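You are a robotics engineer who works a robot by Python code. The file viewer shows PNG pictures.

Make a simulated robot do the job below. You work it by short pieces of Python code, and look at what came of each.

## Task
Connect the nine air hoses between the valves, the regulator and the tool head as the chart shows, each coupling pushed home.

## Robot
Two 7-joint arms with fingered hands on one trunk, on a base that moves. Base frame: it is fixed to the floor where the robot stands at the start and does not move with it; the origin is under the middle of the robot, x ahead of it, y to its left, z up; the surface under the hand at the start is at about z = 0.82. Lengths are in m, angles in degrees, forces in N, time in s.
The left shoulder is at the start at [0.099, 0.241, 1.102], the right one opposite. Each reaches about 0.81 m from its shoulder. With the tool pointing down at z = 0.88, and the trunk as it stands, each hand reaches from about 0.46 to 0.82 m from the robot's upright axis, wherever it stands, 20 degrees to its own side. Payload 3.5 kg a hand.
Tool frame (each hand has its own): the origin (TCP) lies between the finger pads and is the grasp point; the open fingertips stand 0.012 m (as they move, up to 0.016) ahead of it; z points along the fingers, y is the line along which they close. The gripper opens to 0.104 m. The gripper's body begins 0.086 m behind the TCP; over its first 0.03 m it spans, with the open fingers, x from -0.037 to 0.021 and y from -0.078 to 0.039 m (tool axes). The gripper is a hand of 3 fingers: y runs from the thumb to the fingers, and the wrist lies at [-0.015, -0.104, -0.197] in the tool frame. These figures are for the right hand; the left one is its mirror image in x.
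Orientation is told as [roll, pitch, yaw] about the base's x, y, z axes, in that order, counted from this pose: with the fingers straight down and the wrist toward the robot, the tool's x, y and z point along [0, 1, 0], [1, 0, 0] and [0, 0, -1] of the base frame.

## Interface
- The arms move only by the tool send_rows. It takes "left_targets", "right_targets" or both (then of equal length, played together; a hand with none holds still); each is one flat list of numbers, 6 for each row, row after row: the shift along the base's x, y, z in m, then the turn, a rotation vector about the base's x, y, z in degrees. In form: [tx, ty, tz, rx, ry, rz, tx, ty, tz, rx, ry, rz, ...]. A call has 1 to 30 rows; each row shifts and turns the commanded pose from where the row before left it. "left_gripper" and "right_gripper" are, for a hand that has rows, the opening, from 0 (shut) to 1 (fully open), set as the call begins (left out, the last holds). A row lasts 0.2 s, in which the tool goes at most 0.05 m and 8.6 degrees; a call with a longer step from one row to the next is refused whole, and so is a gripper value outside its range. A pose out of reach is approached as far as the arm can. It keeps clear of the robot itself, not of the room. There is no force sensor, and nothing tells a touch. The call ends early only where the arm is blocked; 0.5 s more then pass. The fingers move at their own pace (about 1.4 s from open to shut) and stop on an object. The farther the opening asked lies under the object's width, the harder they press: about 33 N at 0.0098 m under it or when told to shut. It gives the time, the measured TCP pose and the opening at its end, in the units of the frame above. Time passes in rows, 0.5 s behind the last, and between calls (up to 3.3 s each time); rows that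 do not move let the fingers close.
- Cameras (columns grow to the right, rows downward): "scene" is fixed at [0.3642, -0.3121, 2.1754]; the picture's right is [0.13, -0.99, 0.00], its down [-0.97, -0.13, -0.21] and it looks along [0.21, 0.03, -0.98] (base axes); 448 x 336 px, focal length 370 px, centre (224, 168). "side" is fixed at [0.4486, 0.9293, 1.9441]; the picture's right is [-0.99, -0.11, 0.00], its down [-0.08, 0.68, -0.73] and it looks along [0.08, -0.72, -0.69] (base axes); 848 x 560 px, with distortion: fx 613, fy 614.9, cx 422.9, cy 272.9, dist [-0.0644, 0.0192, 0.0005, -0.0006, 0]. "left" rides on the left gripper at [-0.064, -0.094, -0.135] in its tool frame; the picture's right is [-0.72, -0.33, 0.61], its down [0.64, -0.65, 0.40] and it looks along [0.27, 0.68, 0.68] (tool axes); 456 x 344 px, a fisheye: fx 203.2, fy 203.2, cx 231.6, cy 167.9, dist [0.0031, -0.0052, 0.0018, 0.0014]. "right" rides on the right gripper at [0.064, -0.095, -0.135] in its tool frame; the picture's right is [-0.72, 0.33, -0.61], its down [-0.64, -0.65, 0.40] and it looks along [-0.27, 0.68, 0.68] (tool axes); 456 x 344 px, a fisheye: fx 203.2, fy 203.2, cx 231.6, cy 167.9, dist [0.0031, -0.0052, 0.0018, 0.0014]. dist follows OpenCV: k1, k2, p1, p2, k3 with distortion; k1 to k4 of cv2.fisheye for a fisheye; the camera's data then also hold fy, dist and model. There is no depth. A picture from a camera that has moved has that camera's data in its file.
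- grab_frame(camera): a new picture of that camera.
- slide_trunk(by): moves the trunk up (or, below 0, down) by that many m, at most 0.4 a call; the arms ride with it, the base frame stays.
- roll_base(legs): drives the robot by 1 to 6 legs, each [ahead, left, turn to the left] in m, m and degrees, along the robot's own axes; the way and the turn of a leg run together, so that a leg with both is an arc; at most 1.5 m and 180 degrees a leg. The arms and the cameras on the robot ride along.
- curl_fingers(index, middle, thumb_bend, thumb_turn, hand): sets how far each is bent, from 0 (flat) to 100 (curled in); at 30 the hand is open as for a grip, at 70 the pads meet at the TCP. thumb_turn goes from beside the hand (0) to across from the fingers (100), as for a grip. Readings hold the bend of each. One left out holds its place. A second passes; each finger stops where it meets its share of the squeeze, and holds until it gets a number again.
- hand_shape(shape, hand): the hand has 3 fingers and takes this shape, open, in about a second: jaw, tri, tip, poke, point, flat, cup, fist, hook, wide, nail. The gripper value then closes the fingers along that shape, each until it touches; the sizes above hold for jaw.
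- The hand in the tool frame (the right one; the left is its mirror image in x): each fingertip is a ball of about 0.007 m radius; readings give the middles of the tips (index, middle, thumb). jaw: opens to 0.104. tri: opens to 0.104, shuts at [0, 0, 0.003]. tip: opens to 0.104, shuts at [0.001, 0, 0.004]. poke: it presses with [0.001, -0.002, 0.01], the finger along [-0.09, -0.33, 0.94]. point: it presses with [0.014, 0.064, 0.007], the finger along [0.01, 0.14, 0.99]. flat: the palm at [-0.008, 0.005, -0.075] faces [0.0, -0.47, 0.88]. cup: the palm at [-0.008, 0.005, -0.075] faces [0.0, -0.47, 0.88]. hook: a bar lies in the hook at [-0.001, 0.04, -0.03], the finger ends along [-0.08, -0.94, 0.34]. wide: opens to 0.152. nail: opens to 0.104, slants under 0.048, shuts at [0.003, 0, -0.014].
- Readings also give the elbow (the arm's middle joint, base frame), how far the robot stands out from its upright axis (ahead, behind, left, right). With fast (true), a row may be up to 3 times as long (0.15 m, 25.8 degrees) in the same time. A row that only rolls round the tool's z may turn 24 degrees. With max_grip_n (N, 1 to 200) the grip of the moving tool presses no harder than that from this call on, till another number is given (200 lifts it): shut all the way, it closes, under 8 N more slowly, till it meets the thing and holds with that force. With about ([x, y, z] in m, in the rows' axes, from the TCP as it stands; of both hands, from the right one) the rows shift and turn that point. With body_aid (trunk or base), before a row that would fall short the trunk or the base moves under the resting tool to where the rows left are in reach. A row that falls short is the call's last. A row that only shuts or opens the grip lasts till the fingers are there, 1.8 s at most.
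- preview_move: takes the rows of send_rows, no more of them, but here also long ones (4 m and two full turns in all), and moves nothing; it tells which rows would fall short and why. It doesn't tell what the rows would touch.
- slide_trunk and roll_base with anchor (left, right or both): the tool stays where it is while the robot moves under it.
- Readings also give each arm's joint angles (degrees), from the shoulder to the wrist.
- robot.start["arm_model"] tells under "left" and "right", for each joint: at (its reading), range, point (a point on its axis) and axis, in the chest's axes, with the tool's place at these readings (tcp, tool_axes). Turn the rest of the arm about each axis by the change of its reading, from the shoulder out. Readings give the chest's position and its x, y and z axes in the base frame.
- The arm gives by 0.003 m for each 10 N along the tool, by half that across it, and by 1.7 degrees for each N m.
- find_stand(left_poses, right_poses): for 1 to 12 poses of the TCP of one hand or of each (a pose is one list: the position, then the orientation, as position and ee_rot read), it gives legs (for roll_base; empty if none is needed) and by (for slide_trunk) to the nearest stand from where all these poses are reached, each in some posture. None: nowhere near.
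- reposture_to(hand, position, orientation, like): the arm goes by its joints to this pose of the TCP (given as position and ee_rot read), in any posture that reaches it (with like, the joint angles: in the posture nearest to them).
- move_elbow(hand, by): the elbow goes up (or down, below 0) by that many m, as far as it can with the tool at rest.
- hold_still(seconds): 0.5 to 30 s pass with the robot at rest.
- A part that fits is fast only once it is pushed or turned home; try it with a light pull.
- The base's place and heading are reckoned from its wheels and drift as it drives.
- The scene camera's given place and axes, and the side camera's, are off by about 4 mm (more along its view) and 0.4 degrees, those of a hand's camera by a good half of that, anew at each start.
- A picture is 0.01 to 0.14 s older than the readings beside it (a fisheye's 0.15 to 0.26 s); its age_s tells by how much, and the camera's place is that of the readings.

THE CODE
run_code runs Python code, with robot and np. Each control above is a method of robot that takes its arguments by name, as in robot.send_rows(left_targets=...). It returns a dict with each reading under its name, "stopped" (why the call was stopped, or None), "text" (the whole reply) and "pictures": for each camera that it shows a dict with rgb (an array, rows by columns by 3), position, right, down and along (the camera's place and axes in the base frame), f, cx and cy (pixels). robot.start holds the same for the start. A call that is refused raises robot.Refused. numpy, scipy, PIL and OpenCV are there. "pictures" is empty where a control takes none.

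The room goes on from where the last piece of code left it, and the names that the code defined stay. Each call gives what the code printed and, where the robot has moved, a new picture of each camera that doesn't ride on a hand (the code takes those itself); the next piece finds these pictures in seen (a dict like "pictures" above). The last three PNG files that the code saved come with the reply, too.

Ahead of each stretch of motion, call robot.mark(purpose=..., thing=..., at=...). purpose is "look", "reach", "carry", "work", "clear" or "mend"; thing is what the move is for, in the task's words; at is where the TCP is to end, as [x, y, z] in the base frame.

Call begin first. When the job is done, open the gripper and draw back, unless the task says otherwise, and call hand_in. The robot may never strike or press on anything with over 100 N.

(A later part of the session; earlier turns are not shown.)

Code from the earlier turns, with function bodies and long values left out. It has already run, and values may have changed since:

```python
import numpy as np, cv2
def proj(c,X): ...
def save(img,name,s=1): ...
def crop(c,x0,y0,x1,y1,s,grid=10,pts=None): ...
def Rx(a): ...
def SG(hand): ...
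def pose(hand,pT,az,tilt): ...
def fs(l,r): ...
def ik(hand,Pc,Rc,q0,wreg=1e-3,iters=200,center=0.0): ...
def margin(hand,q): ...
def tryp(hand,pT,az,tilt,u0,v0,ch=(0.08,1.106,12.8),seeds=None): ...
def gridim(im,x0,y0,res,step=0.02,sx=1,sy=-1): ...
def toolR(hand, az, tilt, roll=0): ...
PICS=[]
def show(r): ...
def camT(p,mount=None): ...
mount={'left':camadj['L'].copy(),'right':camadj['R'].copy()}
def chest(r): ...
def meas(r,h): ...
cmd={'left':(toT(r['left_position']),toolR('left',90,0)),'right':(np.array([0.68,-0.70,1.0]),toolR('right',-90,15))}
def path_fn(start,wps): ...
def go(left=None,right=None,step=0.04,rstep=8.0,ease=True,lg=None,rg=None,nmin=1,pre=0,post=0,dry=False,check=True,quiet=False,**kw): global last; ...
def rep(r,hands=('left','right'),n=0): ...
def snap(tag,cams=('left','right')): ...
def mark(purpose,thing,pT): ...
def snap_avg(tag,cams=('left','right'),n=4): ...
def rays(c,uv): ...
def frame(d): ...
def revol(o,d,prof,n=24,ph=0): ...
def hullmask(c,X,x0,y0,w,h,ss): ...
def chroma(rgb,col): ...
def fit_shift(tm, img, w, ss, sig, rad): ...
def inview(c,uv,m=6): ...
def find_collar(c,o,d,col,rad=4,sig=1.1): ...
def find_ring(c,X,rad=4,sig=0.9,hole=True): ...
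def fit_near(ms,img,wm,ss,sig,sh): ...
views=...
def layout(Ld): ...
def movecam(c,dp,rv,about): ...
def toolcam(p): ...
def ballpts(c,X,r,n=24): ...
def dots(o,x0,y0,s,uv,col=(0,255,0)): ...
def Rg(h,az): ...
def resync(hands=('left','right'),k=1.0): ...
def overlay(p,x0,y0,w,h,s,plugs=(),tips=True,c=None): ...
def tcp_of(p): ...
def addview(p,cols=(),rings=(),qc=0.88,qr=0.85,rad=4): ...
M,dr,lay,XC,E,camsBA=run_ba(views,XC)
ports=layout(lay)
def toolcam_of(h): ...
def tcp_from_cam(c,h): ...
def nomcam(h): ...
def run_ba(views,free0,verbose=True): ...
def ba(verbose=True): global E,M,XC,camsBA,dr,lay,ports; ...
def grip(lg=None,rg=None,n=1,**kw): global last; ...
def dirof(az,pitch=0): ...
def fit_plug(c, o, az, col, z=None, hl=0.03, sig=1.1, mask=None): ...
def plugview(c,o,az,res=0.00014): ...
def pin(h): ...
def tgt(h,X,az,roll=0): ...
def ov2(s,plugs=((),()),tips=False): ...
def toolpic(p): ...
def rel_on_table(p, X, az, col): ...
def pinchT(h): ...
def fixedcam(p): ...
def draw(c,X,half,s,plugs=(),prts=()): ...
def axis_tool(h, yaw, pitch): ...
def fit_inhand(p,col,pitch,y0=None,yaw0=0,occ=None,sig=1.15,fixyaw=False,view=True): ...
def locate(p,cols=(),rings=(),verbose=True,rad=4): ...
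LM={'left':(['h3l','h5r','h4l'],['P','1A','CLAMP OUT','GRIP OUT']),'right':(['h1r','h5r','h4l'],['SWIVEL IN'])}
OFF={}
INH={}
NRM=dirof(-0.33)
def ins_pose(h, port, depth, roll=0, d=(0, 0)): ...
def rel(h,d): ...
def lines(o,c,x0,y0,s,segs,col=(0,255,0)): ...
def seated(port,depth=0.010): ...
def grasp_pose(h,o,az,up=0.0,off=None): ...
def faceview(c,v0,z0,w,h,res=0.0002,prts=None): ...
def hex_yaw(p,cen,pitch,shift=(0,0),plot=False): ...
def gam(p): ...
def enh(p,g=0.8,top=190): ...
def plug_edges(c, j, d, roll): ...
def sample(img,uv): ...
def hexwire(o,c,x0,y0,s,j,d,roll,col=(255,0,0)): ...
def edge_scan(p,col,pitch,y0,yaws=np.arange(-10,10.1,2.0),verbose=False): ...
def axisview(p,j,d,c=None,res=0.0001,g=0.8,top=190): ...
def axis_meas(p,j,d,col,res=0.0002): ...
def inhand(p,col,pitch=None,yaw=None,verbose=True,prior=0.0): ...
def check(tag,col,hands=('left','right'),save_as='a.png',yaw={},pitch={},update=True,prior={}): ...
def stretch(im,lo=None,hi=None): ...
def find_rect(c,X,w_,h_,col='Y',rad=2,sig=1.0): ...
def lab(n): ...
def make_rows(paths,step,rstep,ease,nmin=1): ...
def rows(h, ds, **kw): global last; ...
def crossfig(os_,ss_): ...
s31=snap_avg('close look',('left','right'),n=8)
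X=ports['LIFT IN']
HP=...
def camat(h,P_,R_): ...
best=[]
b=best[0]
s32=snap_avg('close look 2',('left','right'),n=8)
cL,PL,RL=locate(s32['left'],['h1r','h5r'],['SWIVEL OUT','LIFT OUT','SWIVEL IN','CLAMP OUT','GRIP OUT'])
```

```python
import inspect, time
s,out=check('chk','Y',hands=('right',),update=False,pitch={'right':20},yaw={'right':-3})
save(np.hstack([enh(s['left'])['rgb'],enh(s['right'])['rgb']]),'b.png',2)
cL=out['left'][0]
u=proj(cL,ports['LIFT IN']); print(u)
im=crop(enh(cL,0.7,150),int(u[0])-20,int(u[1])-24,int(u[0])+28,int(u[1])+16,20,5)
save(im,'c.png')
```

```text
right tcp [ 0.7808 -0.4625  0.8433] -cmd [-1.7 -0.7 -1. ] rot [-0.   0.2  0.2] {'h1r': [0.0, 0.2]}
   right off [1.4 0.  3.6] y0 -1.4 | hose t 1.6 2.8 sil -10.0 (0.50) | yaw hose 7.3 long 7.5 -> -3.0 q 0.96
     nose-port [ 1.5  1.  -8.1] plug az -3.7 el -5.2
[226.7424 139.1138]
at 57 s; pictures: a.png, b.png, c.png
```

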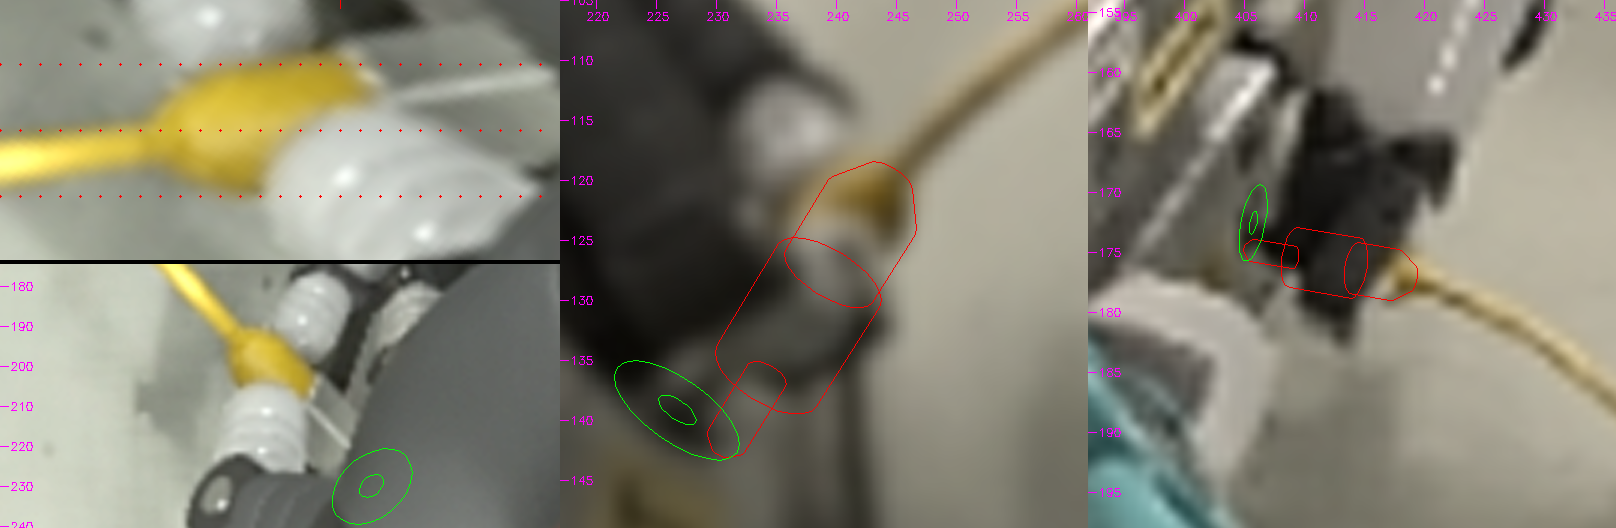

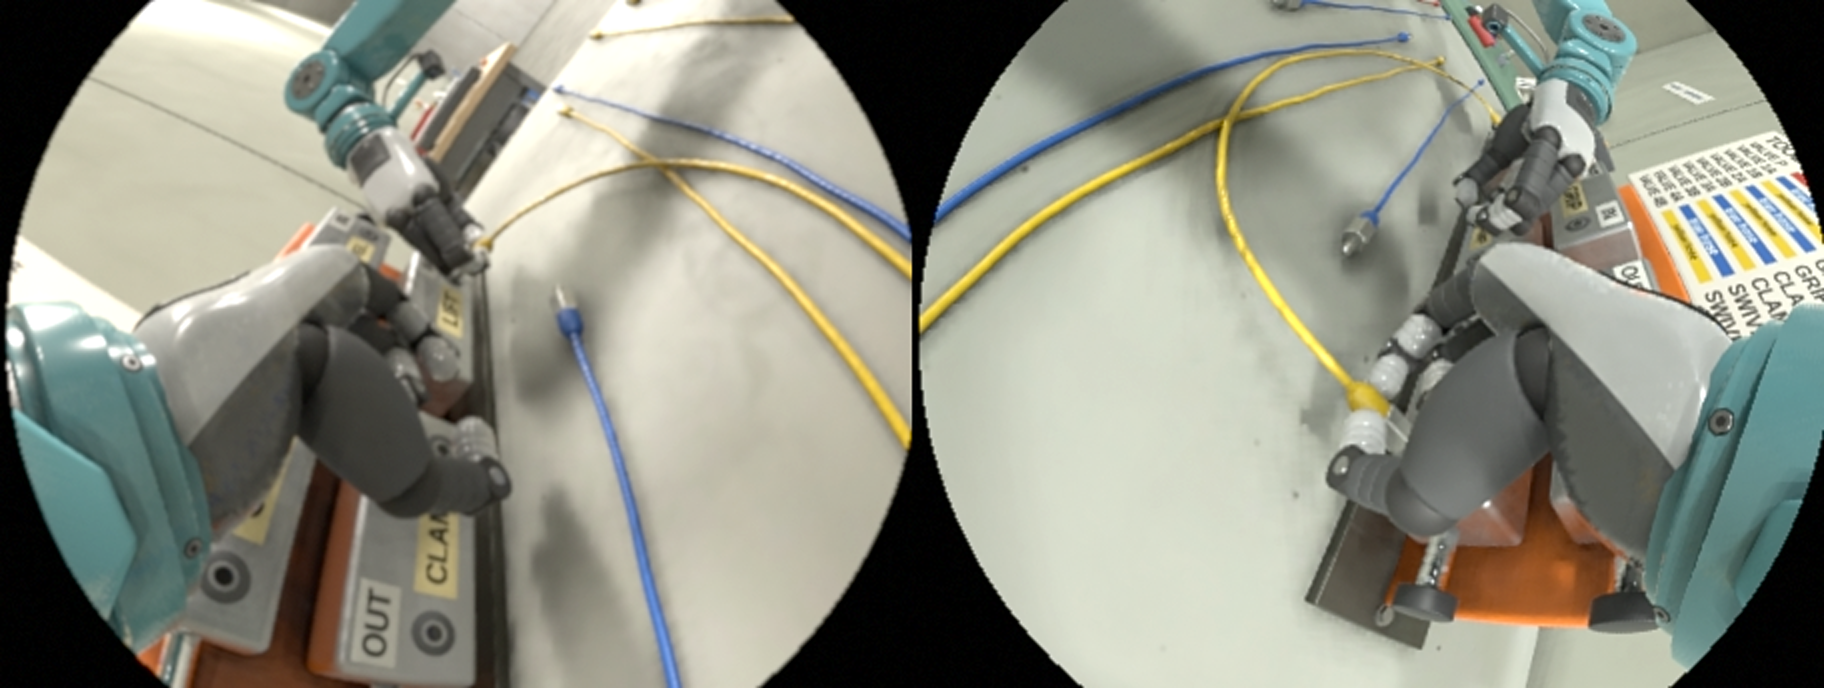

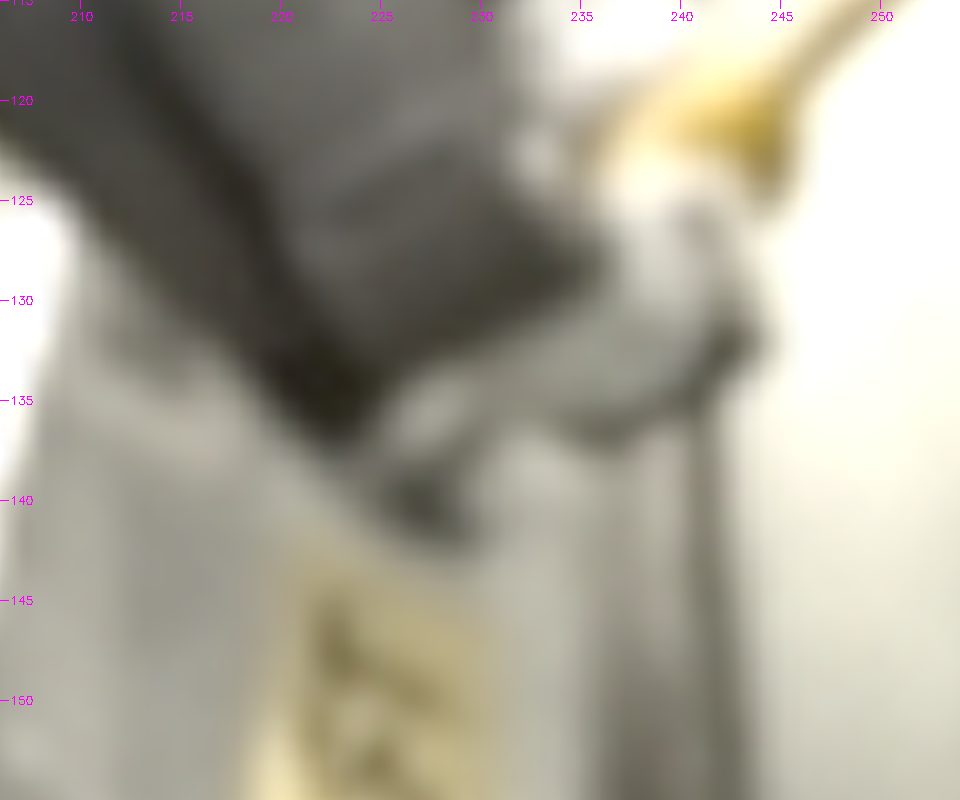

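```python
s=snap_avg('chk',('left','right','side'),n=12)
cL,PL,RL=locate(s['left'],['h1r','h3r','h4r'],['CLAMP OUT','GRIP OUT'])
cR,PR,RR=locate(s['right'],*LM['right'])
ims=[]
for pit,yw in((10,0),(10,-3),(5,-3)):
    j,d=inhand(s['right'],'Y',pit,yw)
    g=(PR+RR@j,RR@d); nose=g[0]+0.031*g[1]
    print(pit,yw,'nose-port',((nose-ports['LIFT IN'])*1000).round(1),'plug az %.1f el %.1f'%(np.degrees(np.arctan2(g[1][1],g[1][0])),np.degrees(np.arcsin(g[1][2]))))
    ims.append(np.vstack([axisview(s['right'],j,d)[:260,:528],draw(enh(cL,0.7,170),g[0]+0.012*g[1],22,12,[g],[ports['LIFT IN']])]))
save(np.hstack(ims),'a.png')
for v in ([0,0,0],[-.005,0,0],[0,.005,0],[0,0,.005]): print(v,proj(cL,ports['LIFT IN']+v))
u=proj(cL,ports['LIFT IN'])
x0,y0=int(u[0])-14,int(u[1])-18
sub=s['left']['rgb'][y0:y0+30,x0:x0+34]
big=cv2.resize(stretch(sub,30,150),None,fx=26,fy=26,interpolation=cv2.INTER_LANCZOS4)
save(big,'b.png')
```

```text
left tcp [ 0.7777 -0.2987  0.8602] -cmd [-2.3  1.3  0.2] rot [0.  0.  0.3] {'h1r': [0.2, -0.3], 'CLAMP OUT': [-0.1, 0.3]}
right tcp [ 0.7808 -0.4625  0.8433] -cmd [-1.7 -0.7 -1. ] rot [-0.   0.2  0.2] {'h1r': [0.0, 0.3]}
   right off [1.7 0.  2.4] y0 -1.4 | hose t -0.3 -0.5 sil -7.4 (0.65) | yaw hose -1.7 long -2.1 -> 0.0 q 0.98
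10 0 nose-port [ 1.   2.9 -0.7] plug az -0.6 el 4.8
   right off [1.5 0.  2.7] y0 -1.4 | hose t 0.2 0.4 sil -8.0 (0.56) | yaw hose -1.8 long -2.2 -> -3.0 q 0.98
10 -3 nose-port [ 1.2  1.  -1. ] plug az -3.7 el 4.8
   right off [1.6 0.  2.3] y0 -1.4 | hose t -0.5 -0.9 sil -7.0 (0.52) | yaw hose -6.0 long -6.7 -> -3.0 q 0.98
5 -3 nose-port [0.6 1.  2.5] plug az -3.7 el 9.8
[0, 0, 0] [226.6935 139.3168]
[-0.005, 0, 0] [228.3163 137.053 ]
[0, 0.005, 0] [226.6005 140.8193]
[0, 0, 0.005] [224.0783 137.8732]
at 57 s; pictures: a.png, b.png
```

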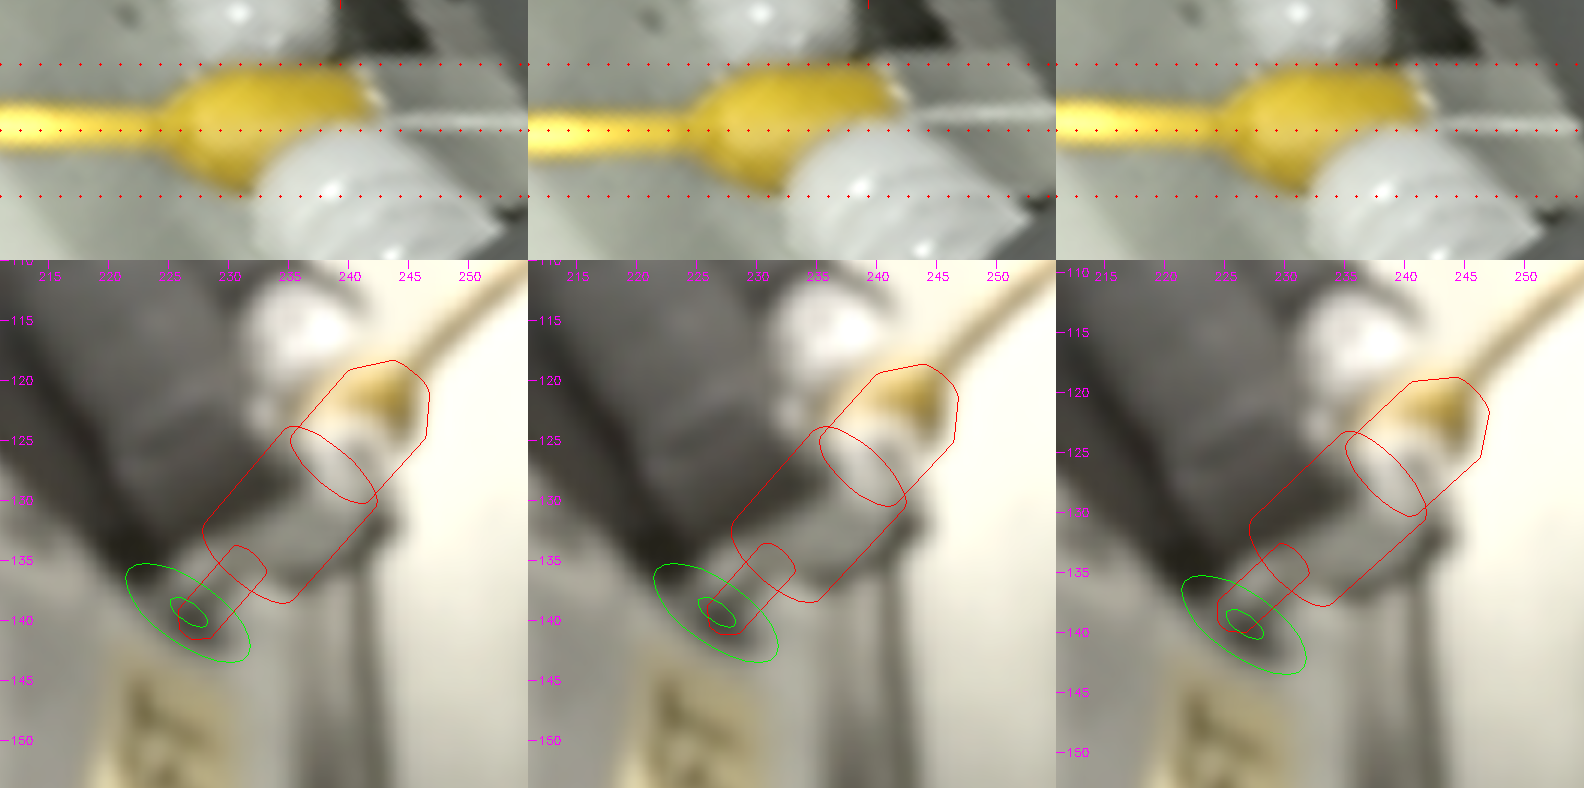

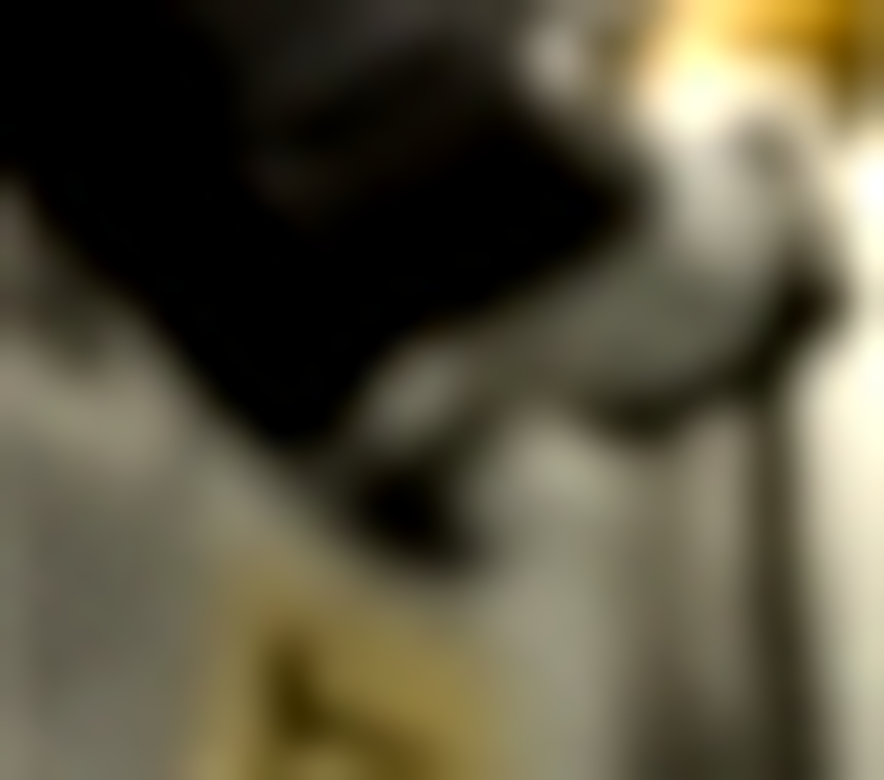

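```python
j,d=inhand(s['right'],'Y',10,-2.5); INH['right']=(j,d); OFF['right']=np.array([-0.0011,-0.0009,-0.0011])
w=ins_pose('right','LIFT IN',-0.008)
print(w[0],cmd['right'][0])
mark('mend','yellow hose plug at LIFT IN',w[0])
go(right=[(cmd['right'][0]+[-0.003,0,0],cmd['right'][1]),w],nmin=3)
s=snap_avg('chk',('left','right','side'),n=12)
cL,PL,RL=locate(s['left'],['h1r','h3r','h4r'],['CLAMP OUT','GRIP OUT'])
cR,PR,RR=locate(s['right'],*LM['right'])
ims=[]
for pit,yw in((15,2),(10,-2.5),(5,-7)):
    j,d=inhand(s['right'],'Y',pit,yw)
    g=(PR+RR@j,RR@d); nose=g[0]+0.031*g[1]
    print(pit,yw,'nose-port',((nose-ports['LIFT IN'])*1000).round(1),'plug az %.1f el %.1f'%(np.degrees(np.arctan2(g[1][1],g[1][0])),np.degrees(np.arcsin(g[1][2]))))
    ims.append(np.vstack([axisview(s['right'],j,d)[:260,:528],draw(enh(cL,0.7,170),g[0]+0.016*g[1],22,12,[g],[ports['LIFT IN']])]))
save(np.hstack(ims),'a.png')
u=proj(cL,ports['LIFT IN'])
save(crop(enh(cL,0.7,150),int(u[0])-20,int(u[1])-28,int(u[0])+28,int(u[1])+12,20,5),'b.png')
```

```text
right off [1.6 0.  2.6] y0 -1.4 | hose t 0.1 0.2 sil -7.8 (0.55) | yaw hose -1.8 long -2.4 -> -2.5 q 0.98
[ 0.7718 -0.4642  0.8477] [ 0.7826 -0.4618  0.8442]
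t=58.3 n=3 right pos [ 0.7709 -0.4649  0.8466] err_mm [-0.9 -0.7 -1.1] rot_err [-0.2 -0.  -0.1] gap 0.0075 bend [75.0, 100.0, 50.0, 100.0] q [82, 38, -55, 52, 100, -84, -88]
left tcp [ 0.7779 -0.2986  0.8597] -cmd [-2.1  1.4 -0.3] rot [0.1 0.  0.4] {'h1r': [0.3, -0.1], 'CLAMP OUT': [0.6, 0.1]}
right tcp [ 0.7727 -0.4652  0.8461] -cmd [ 0.9 -1.  -1.6] rot [-0.2 -0.  -0. ] {'h1r': [0.1, 0.1], 'h5r': [-0.2, 1.3]}
   right off [0.8 0.  3. ] y0 -1.8 | hose t 0.0 0.3 sil -8.8 (0.29) | yaw hose 4.1 long 4.5 -> 2.0 q 0.98
15 2 nose-port [-5.3  2.5 -3.9] plug az 4.1 el -5.0
   right off [0.5 0.  3.2] y0 -1.8 | hose t 0.0 0.3 sil -8.8 (0.39) | yaw hose -0.2 long -0.0 -> -2.5 q 0.98
10 -2.5 nose-port [-4.8 -0.4 -0.9] plug az -0.4 el 0.0
   right off [0.3 0.  3.2] y0 -1.8 | hose t 0.1 0.5 sil -8.8 (0.48) | yaw hose -4.4 long -4.3 -> -7.0 q 0.98
5 -7 nose-port [-4.8 -3.2  2.2] plug az -4.9 el 5.0
at 58 s; pictures: scene, side, a.png, b.png
```

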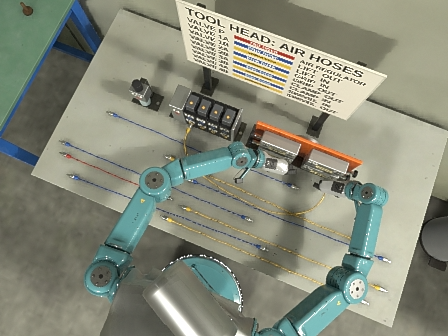

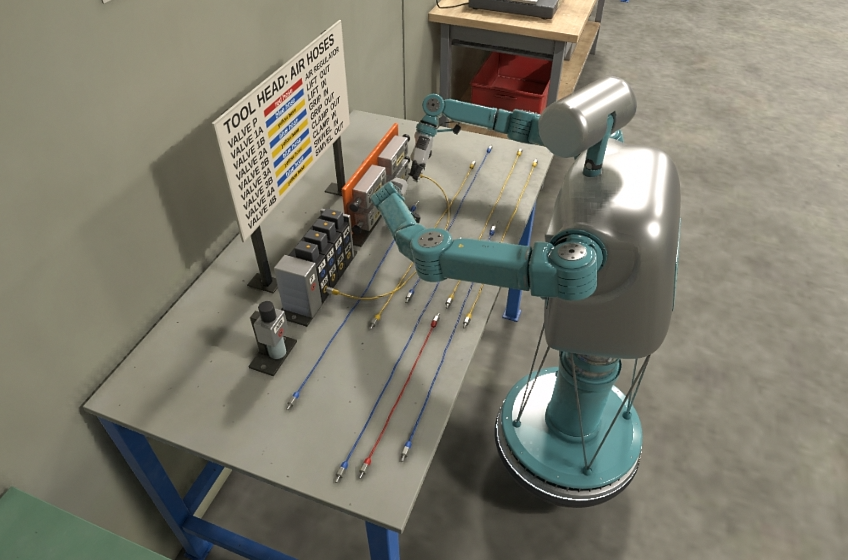

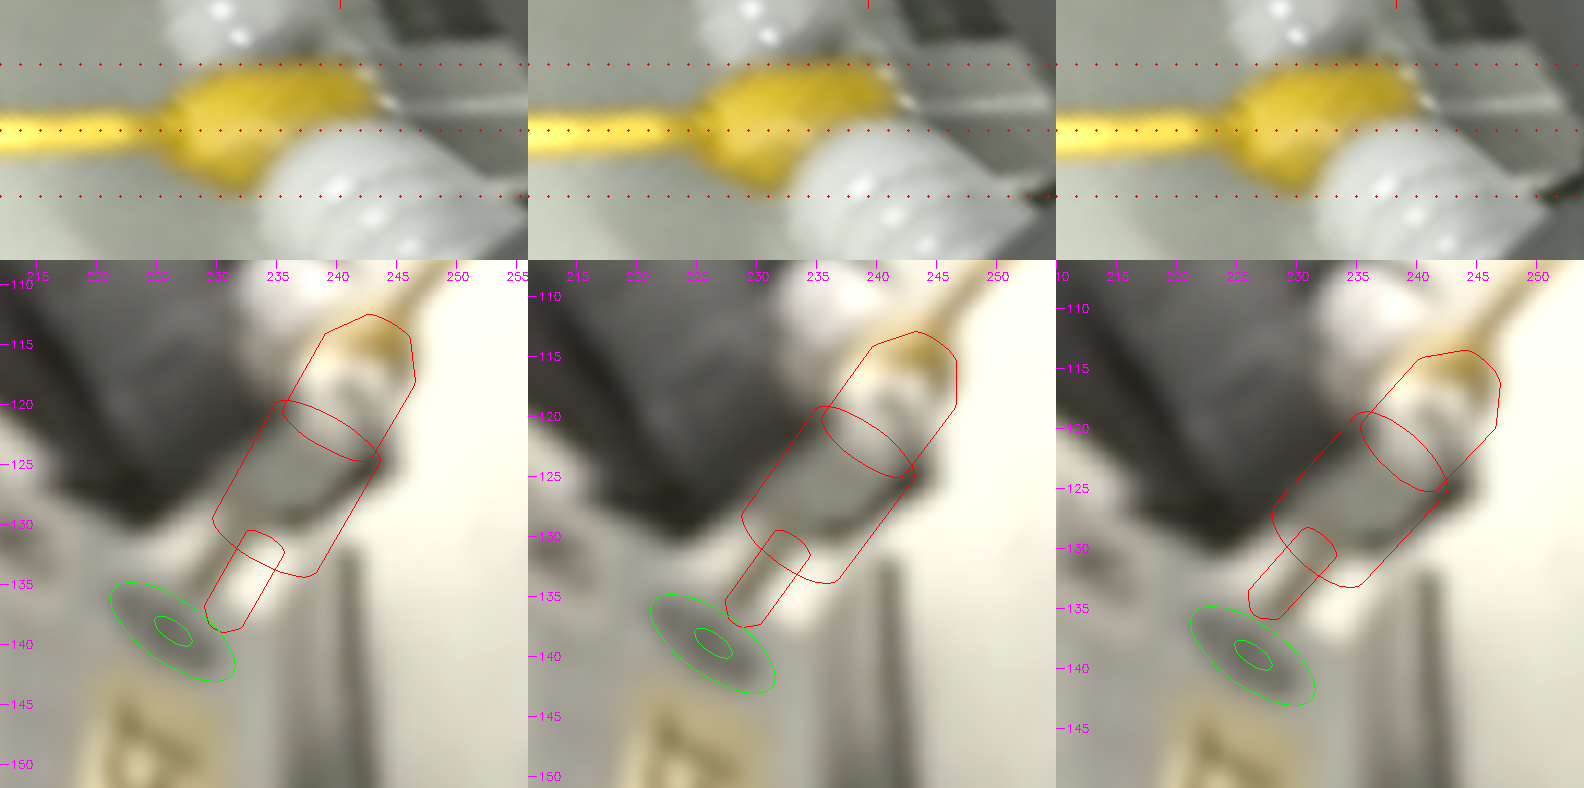

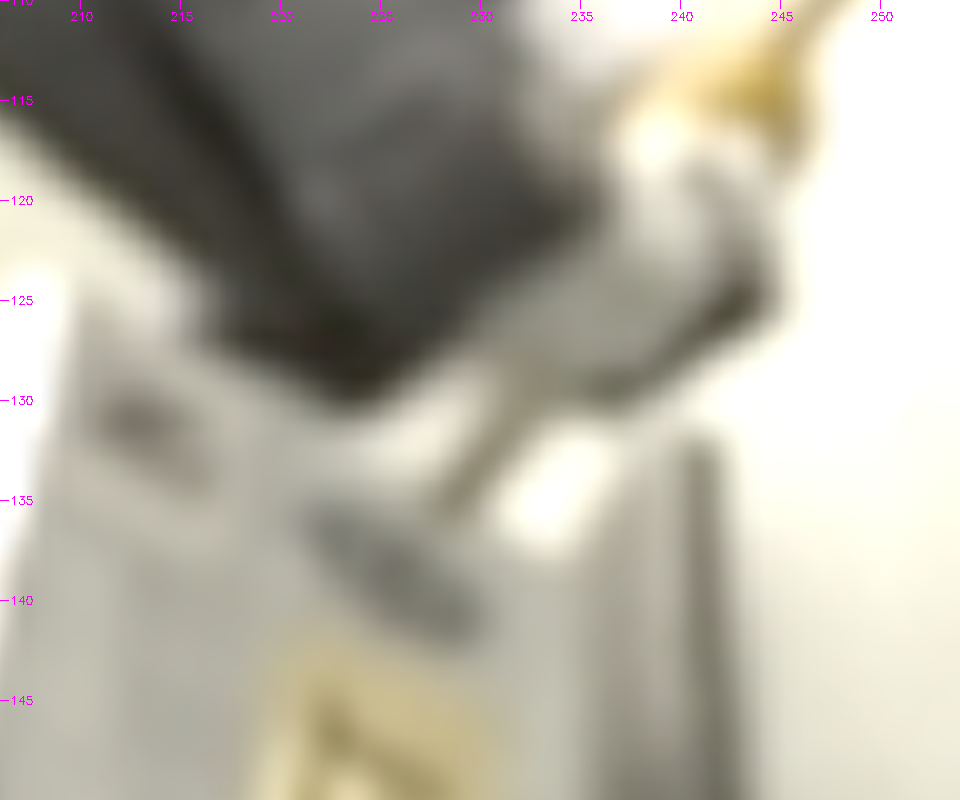

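```python
LM['right']=(['h1r'],[]); LM['left']=(['h1r'],['CLAMP OUT'])
cR,PR,RR=locate(s['right'],*LM['right'])
j,d=inhand(s['right'],'Y',10,-2.5); g=(PR+RR@j,RR@d); print(((g[0]+0.031*g[1]-ports['LIFT IN'])*1000).round(1))
mark('work','push yellow hose plug into LIFT IN',cmd['right'][0]+[0.02,0,0])
rows('right',[[4,0.4,0.2],[3,0,0],[2,0,0],[2,0,0],[1.5,0,0]],max_grip_n=14)
def lookL(h,port,col,pit,yw,half=22):
    oh='left' if h=='right' else 'right'
    s=snap_avg('chk',('left','right'),n=8)
    cO,_,_=locate(s[oh],*LM[oh]); c,P_,R_=locate(s[h],*LM[h])
    j,d=inhand(s[h],col,pit,yw); g=(P_+R_@j,R_@d); print('nose-port',((g[0]+0.031*g[1]-ports[port])*1000).round(1))
    X=ports[port]-0.012*NRM
    av=np.vstack([axisview(s[h],j,d),np.zeros((4,560,3),np.uint8),draw(enh(c),g[0],70,4,[],[ports[port]])[150:414]])[:528]
    save(np.hstack([av,draw(enh(cO,0.7,170),X,22,12,[g],[ports[port]]),draw(enh(cO,0.7,170),X,22,12)]),'a.png')
    return s
s=lookL('right','LIFT IN','Y',10,-2.5)
```

```text
right tcp [ 0.7724 -0.4653  0.8465] -cmd [ 0.7 -1.  -1.2] rot [-0.2  0.  -0. ] {'h1r': [0.0, 0.4]}
   right off [0.5 0.  3.2] y0 -1.8 | hose t 0.0 0.3 sil -8.8 (0.39) | yaw hose -0.2 long -0.0 -> -2.5 q 0.98
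[-5.  -0.4 -0.6]
t=59.8 n=5 right pos [ 0.7793 -0.4653  0.8476] err_mm [-5.  -1.4 -0.3] rot_err [-0.3  0.3  0.3] gap 0.0076 bend [75.0, 100.0, 50.0, 100.0] q [84, 35, -55, 46, 99, -85, -91]
left tcp [ 0.7767 -0.2988  0.8601] -cmd [-3.3  1.2  0.1] rot [ 0.1 -0.   0.3] {'h1r': [0.1, -0.0], 'CLAMP OUT': [0.1, 0.4]}
right tcp [ 0.7798 -0.4651  0.8469] -cmd [-4.4 -1.3 -1. ] rot [-0.3  0.3  0.3] {'h1r': [-0.5, 0.1]}
   right off [1.3 0.  2.8] y0 -2.0 | hose t 0.4 0.8 sil -9.2 (0.49) | yaw hose 0.6 long 2.1 -> -2.5 q 0.98
nose-port [ 1.6 -0.3  0. ]
at 60 s; pictures: scene, side, a.png
```

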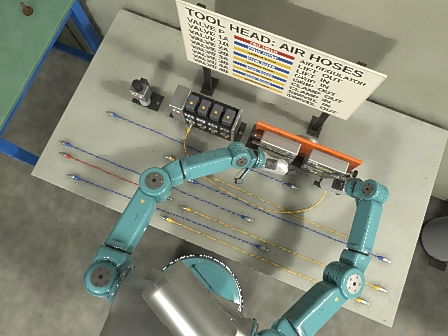

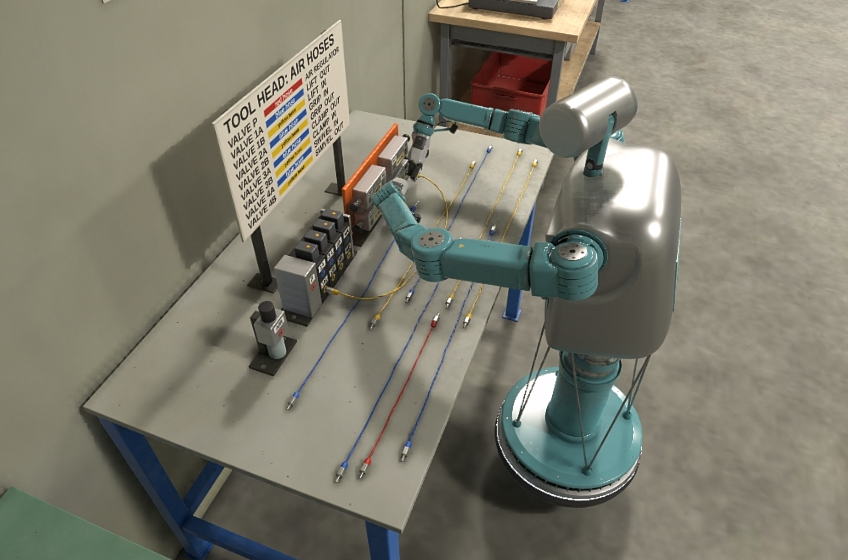

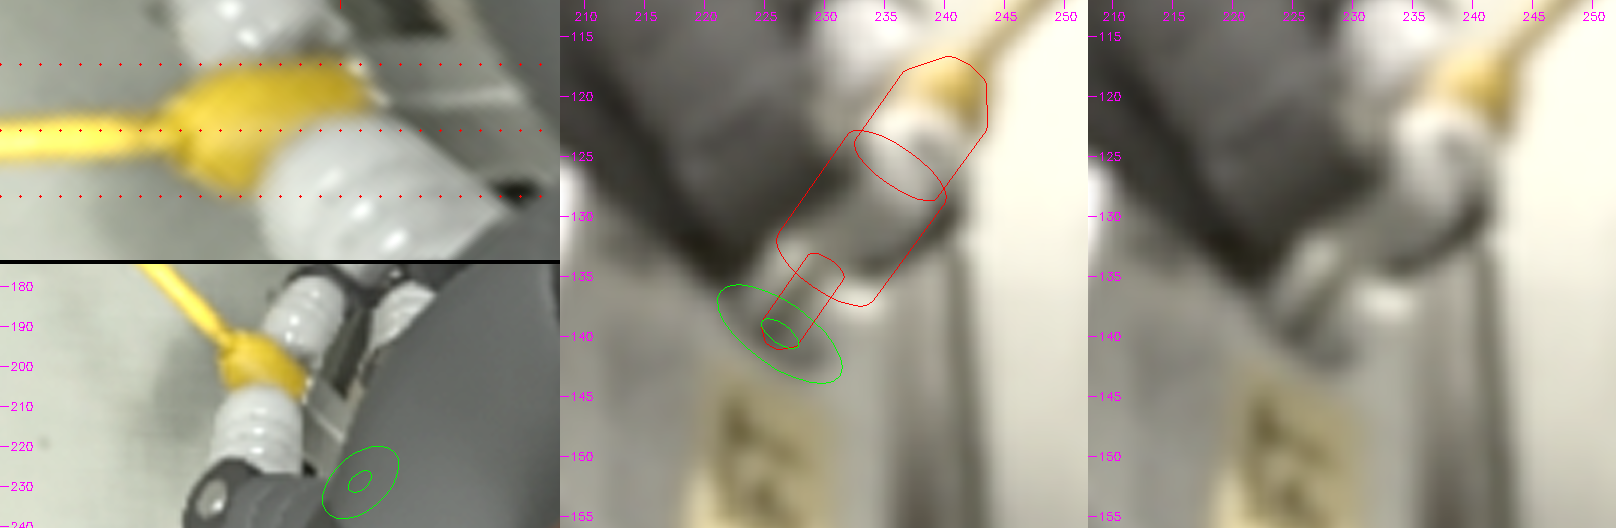

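```python
print(type(PICS),len(PICS))
it=PICS.items() if isinstance(PICS,dict) else enumerate(PICS)
L=[]
for k,p in it:
    if p['name'] in('left','right'):
        c=camT(p,mount[p['name']]); w=ports['LIFT IN']-c['position']
        L.append((k,p['name'],p.get('tag'),c['position'].round(3),round(float(np.linalg.norm(w)),3),proj(c,ports['LIFT IN']).round(0)))
for l in L: print(l)
print(lay)
```

```text
<class 'list'> 96
(0, 'left', 'after roll', array([ 0.509, -0.225,  1.395]), 0.662, array([368., 122.]))
(1, 'right', 'after roll', array([ 0.436, -0.519,  1.35 ]), 0.619, array([158., 143.]))
(2, 'right', 'right repostured', array([ 0.588, -0.605,  1.111]), 0.363, array([105.,  51.]))
(3, 'left', 'hover h2', array([ 0.613, -0.089,  0.998]), 0.448, array([401., -86.]))
(4, 'right', 'hover h2', array([ 0.618, -0.619,  0.995]), 0.28, array([120.,  -8.]))
(5, 'left', 'hover h2 avg', array([ 0.613, -0.089,  0.998]), 0.448, array([401., -86.]))
(6, 'right', 'hover h2 avg', array([ 0.618, -0.619,  0.995]), 0.28, array([120.,  -8.]))
(7, 'left', 'down h2', array([ 0.605, -0.09 ,  0.945]), 0.438, array([393., -96.]))
(8, 'right', 'down h2', array([ 0.607, -0.625,  0.944]), 0.27, array([136., -27.]))
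(9, 'left', 'settled h2', array([ 0.605, -0.088,  0.945]), 0.439, array([394., -97.]))
(10, 'right', 'settled h2', array([ 0.608, -0.623,  0.944]), 0.268, array([136., -27.]))
(11, 'left', 'closed h2', array([ 0.606, -0.087,  0.945]), 0.44, array([394., -98.]))
(12, 'right', 'closed h2', array([ 0.609, -0.623,  0.943]), 0.268, array([137., -27.]))
(13, 'left', 'lift h2', array([ 0.607, -0.085,  0.974]), 0.447, array([404., -81.]))
(14, 'right', 'lift h2', array([ 0.609, -0.613,  0.971]), 0.272, array([128.,  -4.]))
(16, 'left', 'nail open', array([ 0.607, -0.085,  0.974]), 0.447, array([404., -81.]))
(17, 'right', 'nail open', array([ 0.608, -0.613,  0.97 ]), 0.272, array([128.,  -4.]))
(18, 'left', 'nail 0.25', array([ 0.607, -0.085,  0.974]), 0.447, array([404., -81.]))
(19, 'right', 'nail 0.25', array([ 0.608, -0.613,  0.97 ]), 0.272, array([128.,  -5.]))
(21, 'left', 'down again', array([ 0.605, -0.078,  0.929]), 0.445, array([ 354., -117.]))
(22, 'right', 'down again', array([ 0.609, -0.63 ,  0.95 ]), 0.274, array([155., -26.]))
(24, 'left', 'closed 5N', array([ 0.607, -0.077,  0.926]), 0.445, array([ 356., -118.]))
(25, 'right', 'closed 5N', array([ 0.61 , -0.628,  0.949]), 0.272, array([156., -26.]))
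(26, 'left', 'lift 5N', array([ 0.607, -0.078,  0.95 ]), 0.448, array([ 363., -106.]))
(27, 'right', 'lift 5N', array([ 0.609, -0.626,  0.97 ]), 0.279, array([147., -12.]))
(29, 'left', 'standoff 1', array([0.661, 0.172, 0.964]), 0.665, array([169.,  69.]))
(30, 'right', 'standoff 1', array([ 0.67 , -0.562,  0.981]), 0.209, array([250., 237.]))
(33, 'left', '3mm before', array([0.686, 0.183, 0.961]), 0.669, array([162.,  79.]))
(34, 'right', '3mm before', array([ 0.678, -0.559,  0.982]), 0.203, array([244., 234.]))
(36, 'left', '5mm in', array([0.694, 0.181, 0.961]), 0.667, array([163.,  76.]))
(37, 'right', '5mm in', array([ 0.686, -0.558,  0.984]), 0.198, array([237., 230.]))
(39, 'left', '8mm in', array([0.697, 0.182, 0.961]), 0.666, array([164.,  76.]))
(40, 'right', '8mm in', array([ 0.686, -0.558,  0.984]), 0.198, array([238., 230.]))
(42, 'left', '13mm in', array([0.7  , 0.182, 0.962]), 0.667, array([164.,  75.]))
(43, 'right', '13mm in', array([ 0.687, -0.558,  0.983]), 0.197, array([237., 230.]))
(45, 'left', 'push more', array([0.702, 0.182, 0.962]), 0.666, array([164.,  75.]))
(46, 'right', 'push more', array([ 0.686, -0.558,  0.982]), 0.197, array([238., 230.]))
(48, 'left', 'pull', array([0.697, 0.183, 0.962]), 0.668, array([164.,  74.]))
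(49, 'right', 'pull', array([ 0.687, -0.557,  0.982]), 0.196, array([238., 231.]))
(51, 'left', 'clear 1B', array([0.658, 0.188, 1.006]), 0.688, array([170.,  90.]))
(52, 'right', 'clear 1B', array([ 0.687, -0.557,  0.982]), 0.196, array([238., 231.]))
(54, 'right', 'hover fallen', array([ 0.69 , -0.545,  0.955]), 0.173, array([247., 253.]))
(55, 'right', 'closed fallen', array([ 0.697, -0.541,  0.925]), 0.15, array([275., 255.]))
(56, 'right', 'lifted fallen', array([ 0.695, -0.543,  0.938]), 0.159, array([261., 255.]))
(57, 'left', 'before LIFT IN', array([0.658, 0.188, 1.006]), 0.688, array([170.,  91.]))
(58, 'right', 'before LIFT IN', array([ 0.689, -0.569,  0.957]), 0.186, array([255., 238.]))
(60, 'left', '4mm in LIFT IN', array([0.658, 0.187, 1.006]), 0.688, array([170.,  91.]))
(61, 'right', '4mm in LIFT IN', array([ 0.697, -0.569,  0.959]), 0.182, array([249., 233.]))
(63, 'left', 'before LIFT IN 2', array([0.658, 0.188, 1.006]), 0.688, array([170.,  91.]))
(64, 'right', 'before LIFT IN 2', array([ 0.68 , -0.557,  0.959]), 0.187, array([253., 230.]))
(66, 'left', '5mm in LIFT IN', array([0.657, 0.188, 1.006]), 0.688, array([170.,  91.]))
(67, 'right', '5mm in LIFT IN', array([ 0.687, -0.558,  0.961]), 0.184, array([249., 225.]))
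(70, 'left', 'retry LIFT IN', array([0.659, 0.187, 1.007]), 0.688, array([172.,  91.]))
(71, 'right', 'retry LIFT IN', array([ 0.685, -0.556,  0.96 ]), 0.183, array([249., 228.]))
(73, 'left', 'backed off', array([0.659, 0.186, 1.006]), 0.687, array([171.,  91.]))
(74, 'right', 'backed off', array([ 0.68 , -0.558,  0.96 ]), 0.188, array([252., 229.]))
(77, 'left', 'side16', array([0.659, 0.186, 1.006]), 0.687, array([171.,  91.]))
(78, 'left', 'retry 2', array([0.658, 0.186, 1.006]), 0.687, array([171.,  91.]))
(79, 'right', 'retry 2', array([ 0.685, -0.555,  0.955]), 0.181, array([254., 228.]))
(81, 'left', 'close look', array([ 0.643, -0.16 ,  0.996]), 0.376, array([188., 140.]))
(82, 'right', 'close look', array([ 0.684, -0.555,  0.955]), 0.181, array([254., 228.]))
(83, 'left', 'close look 2', array([ 0.667, -0.177,  0.934]), 0.332, array([226., 139.]))
(84, 'right', 'close look 2', array([ 0.684, -0.554,  0.956]), 0.181, array([253., 230.]))
(85, 'left', 'chk', array([ 0.667, -0.177,  0.934]), 0.332, array([226., 139.]))
(86, 'right', 'chk', array([ 0.684, -0.554,  0.956]), 0.181, array([253., 230.]))
(88, 'left', 'chk', array([ 0.667, -0.177,  0.934]), 0.332, array([226., 139.]))
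(89, 'right', 'chk', array([ 0.684, -0.554,  0.956]), 0.181, array([253., 230.]))
(91, 'left', 'chk', array([ 0.667, -0.177,  0.935]), 0.332, array([227., 139.]))
(92, 'right', 'chk', array([ 0.691, -0.561,  0.967]), 0.187, array([256., 233.]))
(94, 'left', 'chk', array([ 0.665, -0.177,  0.934]), 0.333, array([226., 140.]))
(95, 'right', 'chk', array([ 0.7  , -0.561,  0.968]), 0.181, array([251., 228.]))
{'uf': np.float64(0.810448277833034), 'slope': np.float64(0.005715863134635537), 'v1': np.float64(0.0781720114081562), 'pitch': np.float64(0.044928242174358736), 'zA': np.float64(0.9126500932113681), 'zB': np.float64(0.8586568658708461), 'vP': np.float64(0.1277289414229378), 'vAIR': np.float64(0.28158287640330304), 'vc1': np.float64(-0.20773276250997075), 'dio': np.float64(0.08981226797448666), 'vc3': np.float64(-0.37725846945191893), 'zU': np.float64(0.9349092645283645), 'zL': np.float64(0.8573432471314235), 'zc': np.float64(0.8256876372518571)}
at 60 s; pictures: none, as the robot has not moved
```

```python
for k,v in views.items(): print(k,[n for n in v['obs'] if n in ports])
ims=[]
for k in (2,1,0,81):
    p=PICS[k]; c=camT(p,mount[p['name']]); ims.append(faceview(c,-0.34,0.97,0.17,0.15,res=0.00025))
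save(np.vstack([np.hstack(ims[:2]),np.hstack(ims[2:])]),'a.png')
save(np.vstack([np.hstack([PICS[k]['rgb'] for k in (2,6,14)]),np.hstack([PICS[k]['rgb'] for k in (30,54,58)])]),'b.png',1.4)
```

```text
S0 ['P', 'AIR']
D0 ['P', 'AIR', '1A', '2A', '3A', '4A', '1B', '2B', '3B', '4B']
L0 ['AIR', 'P', 'GRIP IN', 'SWIVEL OUT', '1A', '2A', '3A', '4A', '1B', '2B', '3B', '4B']
R0 ['AIR', 'P', 'GRIP OUT', 'GRIP IN', 'SWIVEL OUT', '1A', '2A', '3A', '4A', '1B', '2B', '3B', '4B']
p0 ['GRIP OUT', 'SWIVEL IN', '4B', '3B']
p1 ['GRIP OUT', 'GRIP IN', 'CLAMP OUT', 'CLAMP IN', 'SWIVEL OUT', 'SWIVEL IN', '4B', '3B']
p2 ['SWIVEL IN', 'LIFT OUT', 'LIFT IN']
p5 ['3A', '3B', '4A', '4B', 'CLAMP OUT']
p6 []
p7 ['3A', '4A', '3B', '4B']
p8 []
p13 ['3B', '4B', 'CLAMP OUT']
p14 []
p21 ['3A', '4A', '4B']
p22 []
p29 ['P', 'CLAMP OUT', 'GRIP OUT']
p30 []
at 60 s; pictures: a.png, b.png
```

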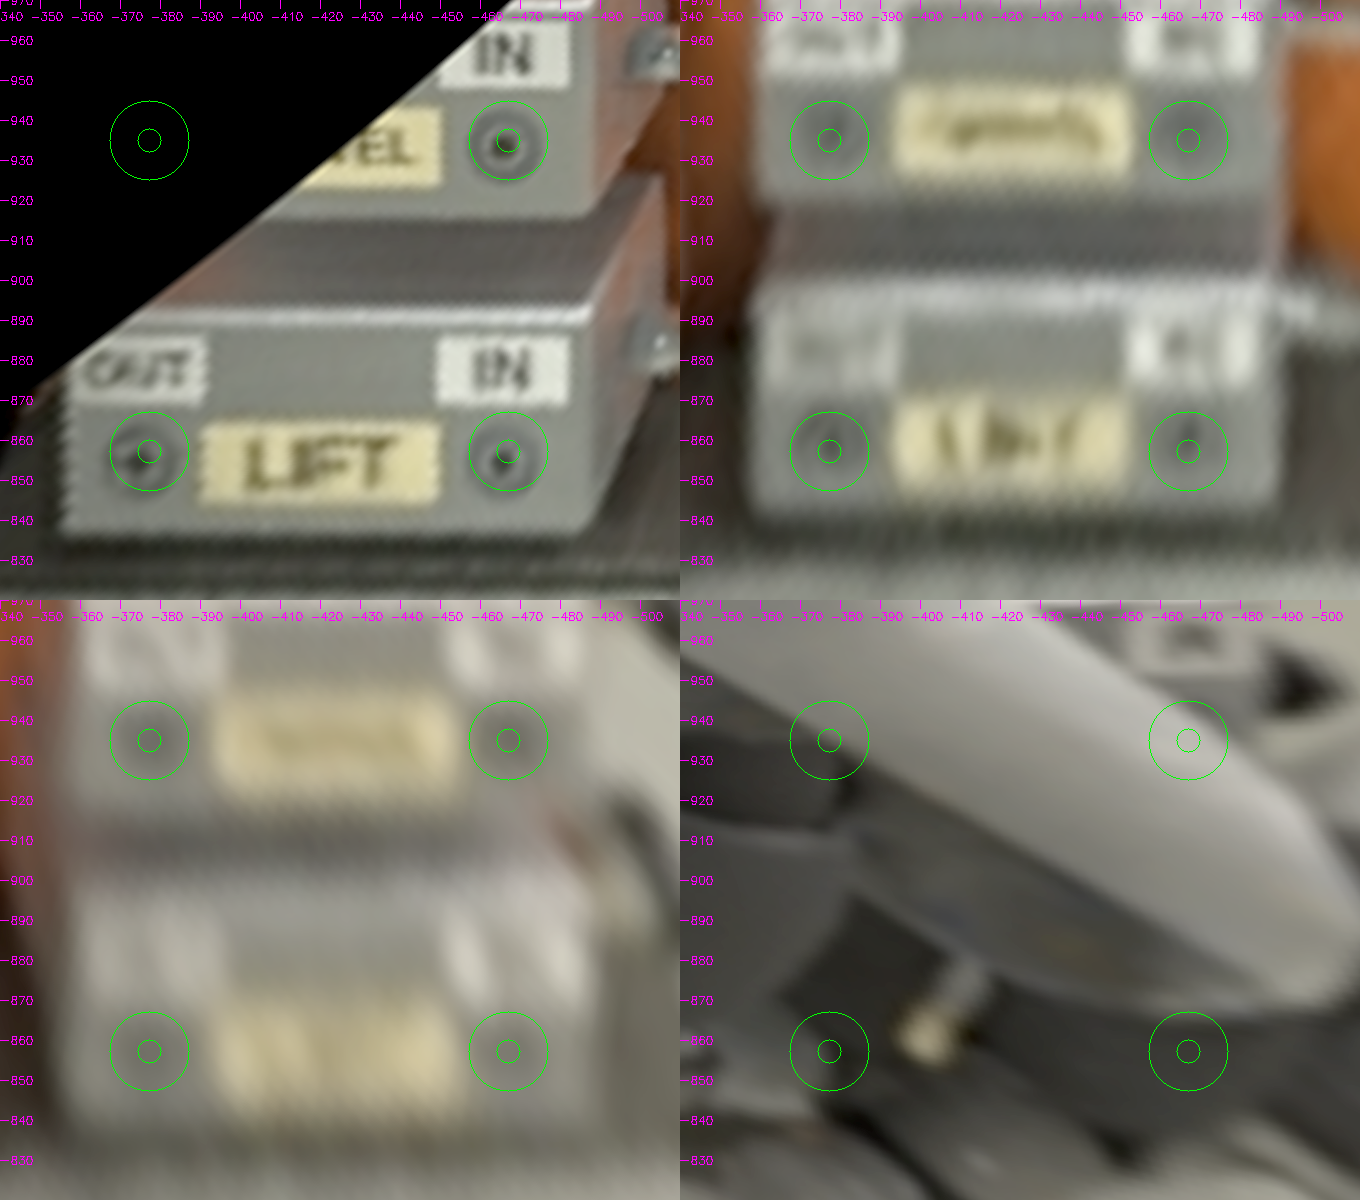

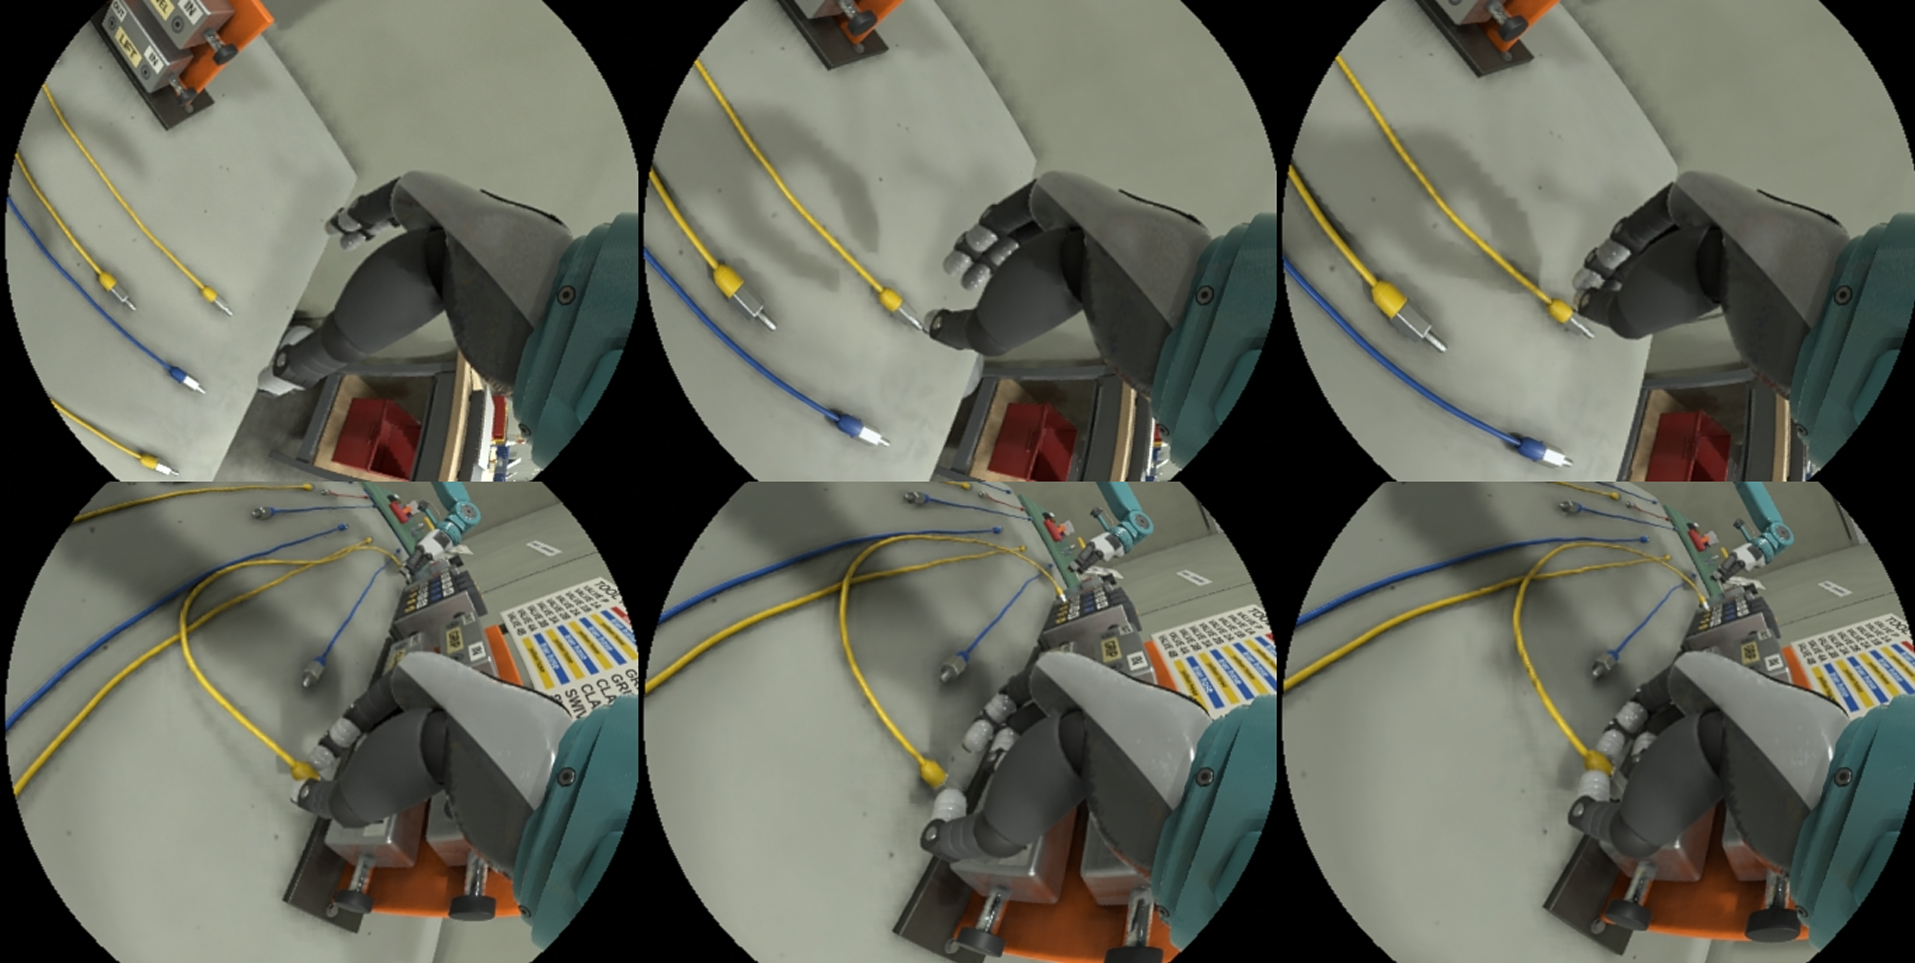

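```python
ims=[]
for k in (2,30,54,92,95,79):
    p=PICS[k]; c=locate(p,['h1r'],[],verbose=False)[0] if k>2 else camT(p,mount[p['name']])
    ims.append(faceview(c,-0.44,0.91,0.09,0.09,res=0.00016))
save(np.vstack([np.hstack(ims[:3]),np.hstack(ims[3:])]),'a.png')
p=PICS[95]; c=locate(p,['h1r'],[],verbose=False)[0]
save(draw(enh(c),ports['LIFT IN']+[0,-0.01,0],90,6,[],[ports['LIFT IN'],ports['SWIVEL IN']]),'b.png')
```

```text
at 60 s; pictures: a.png, b.png
```

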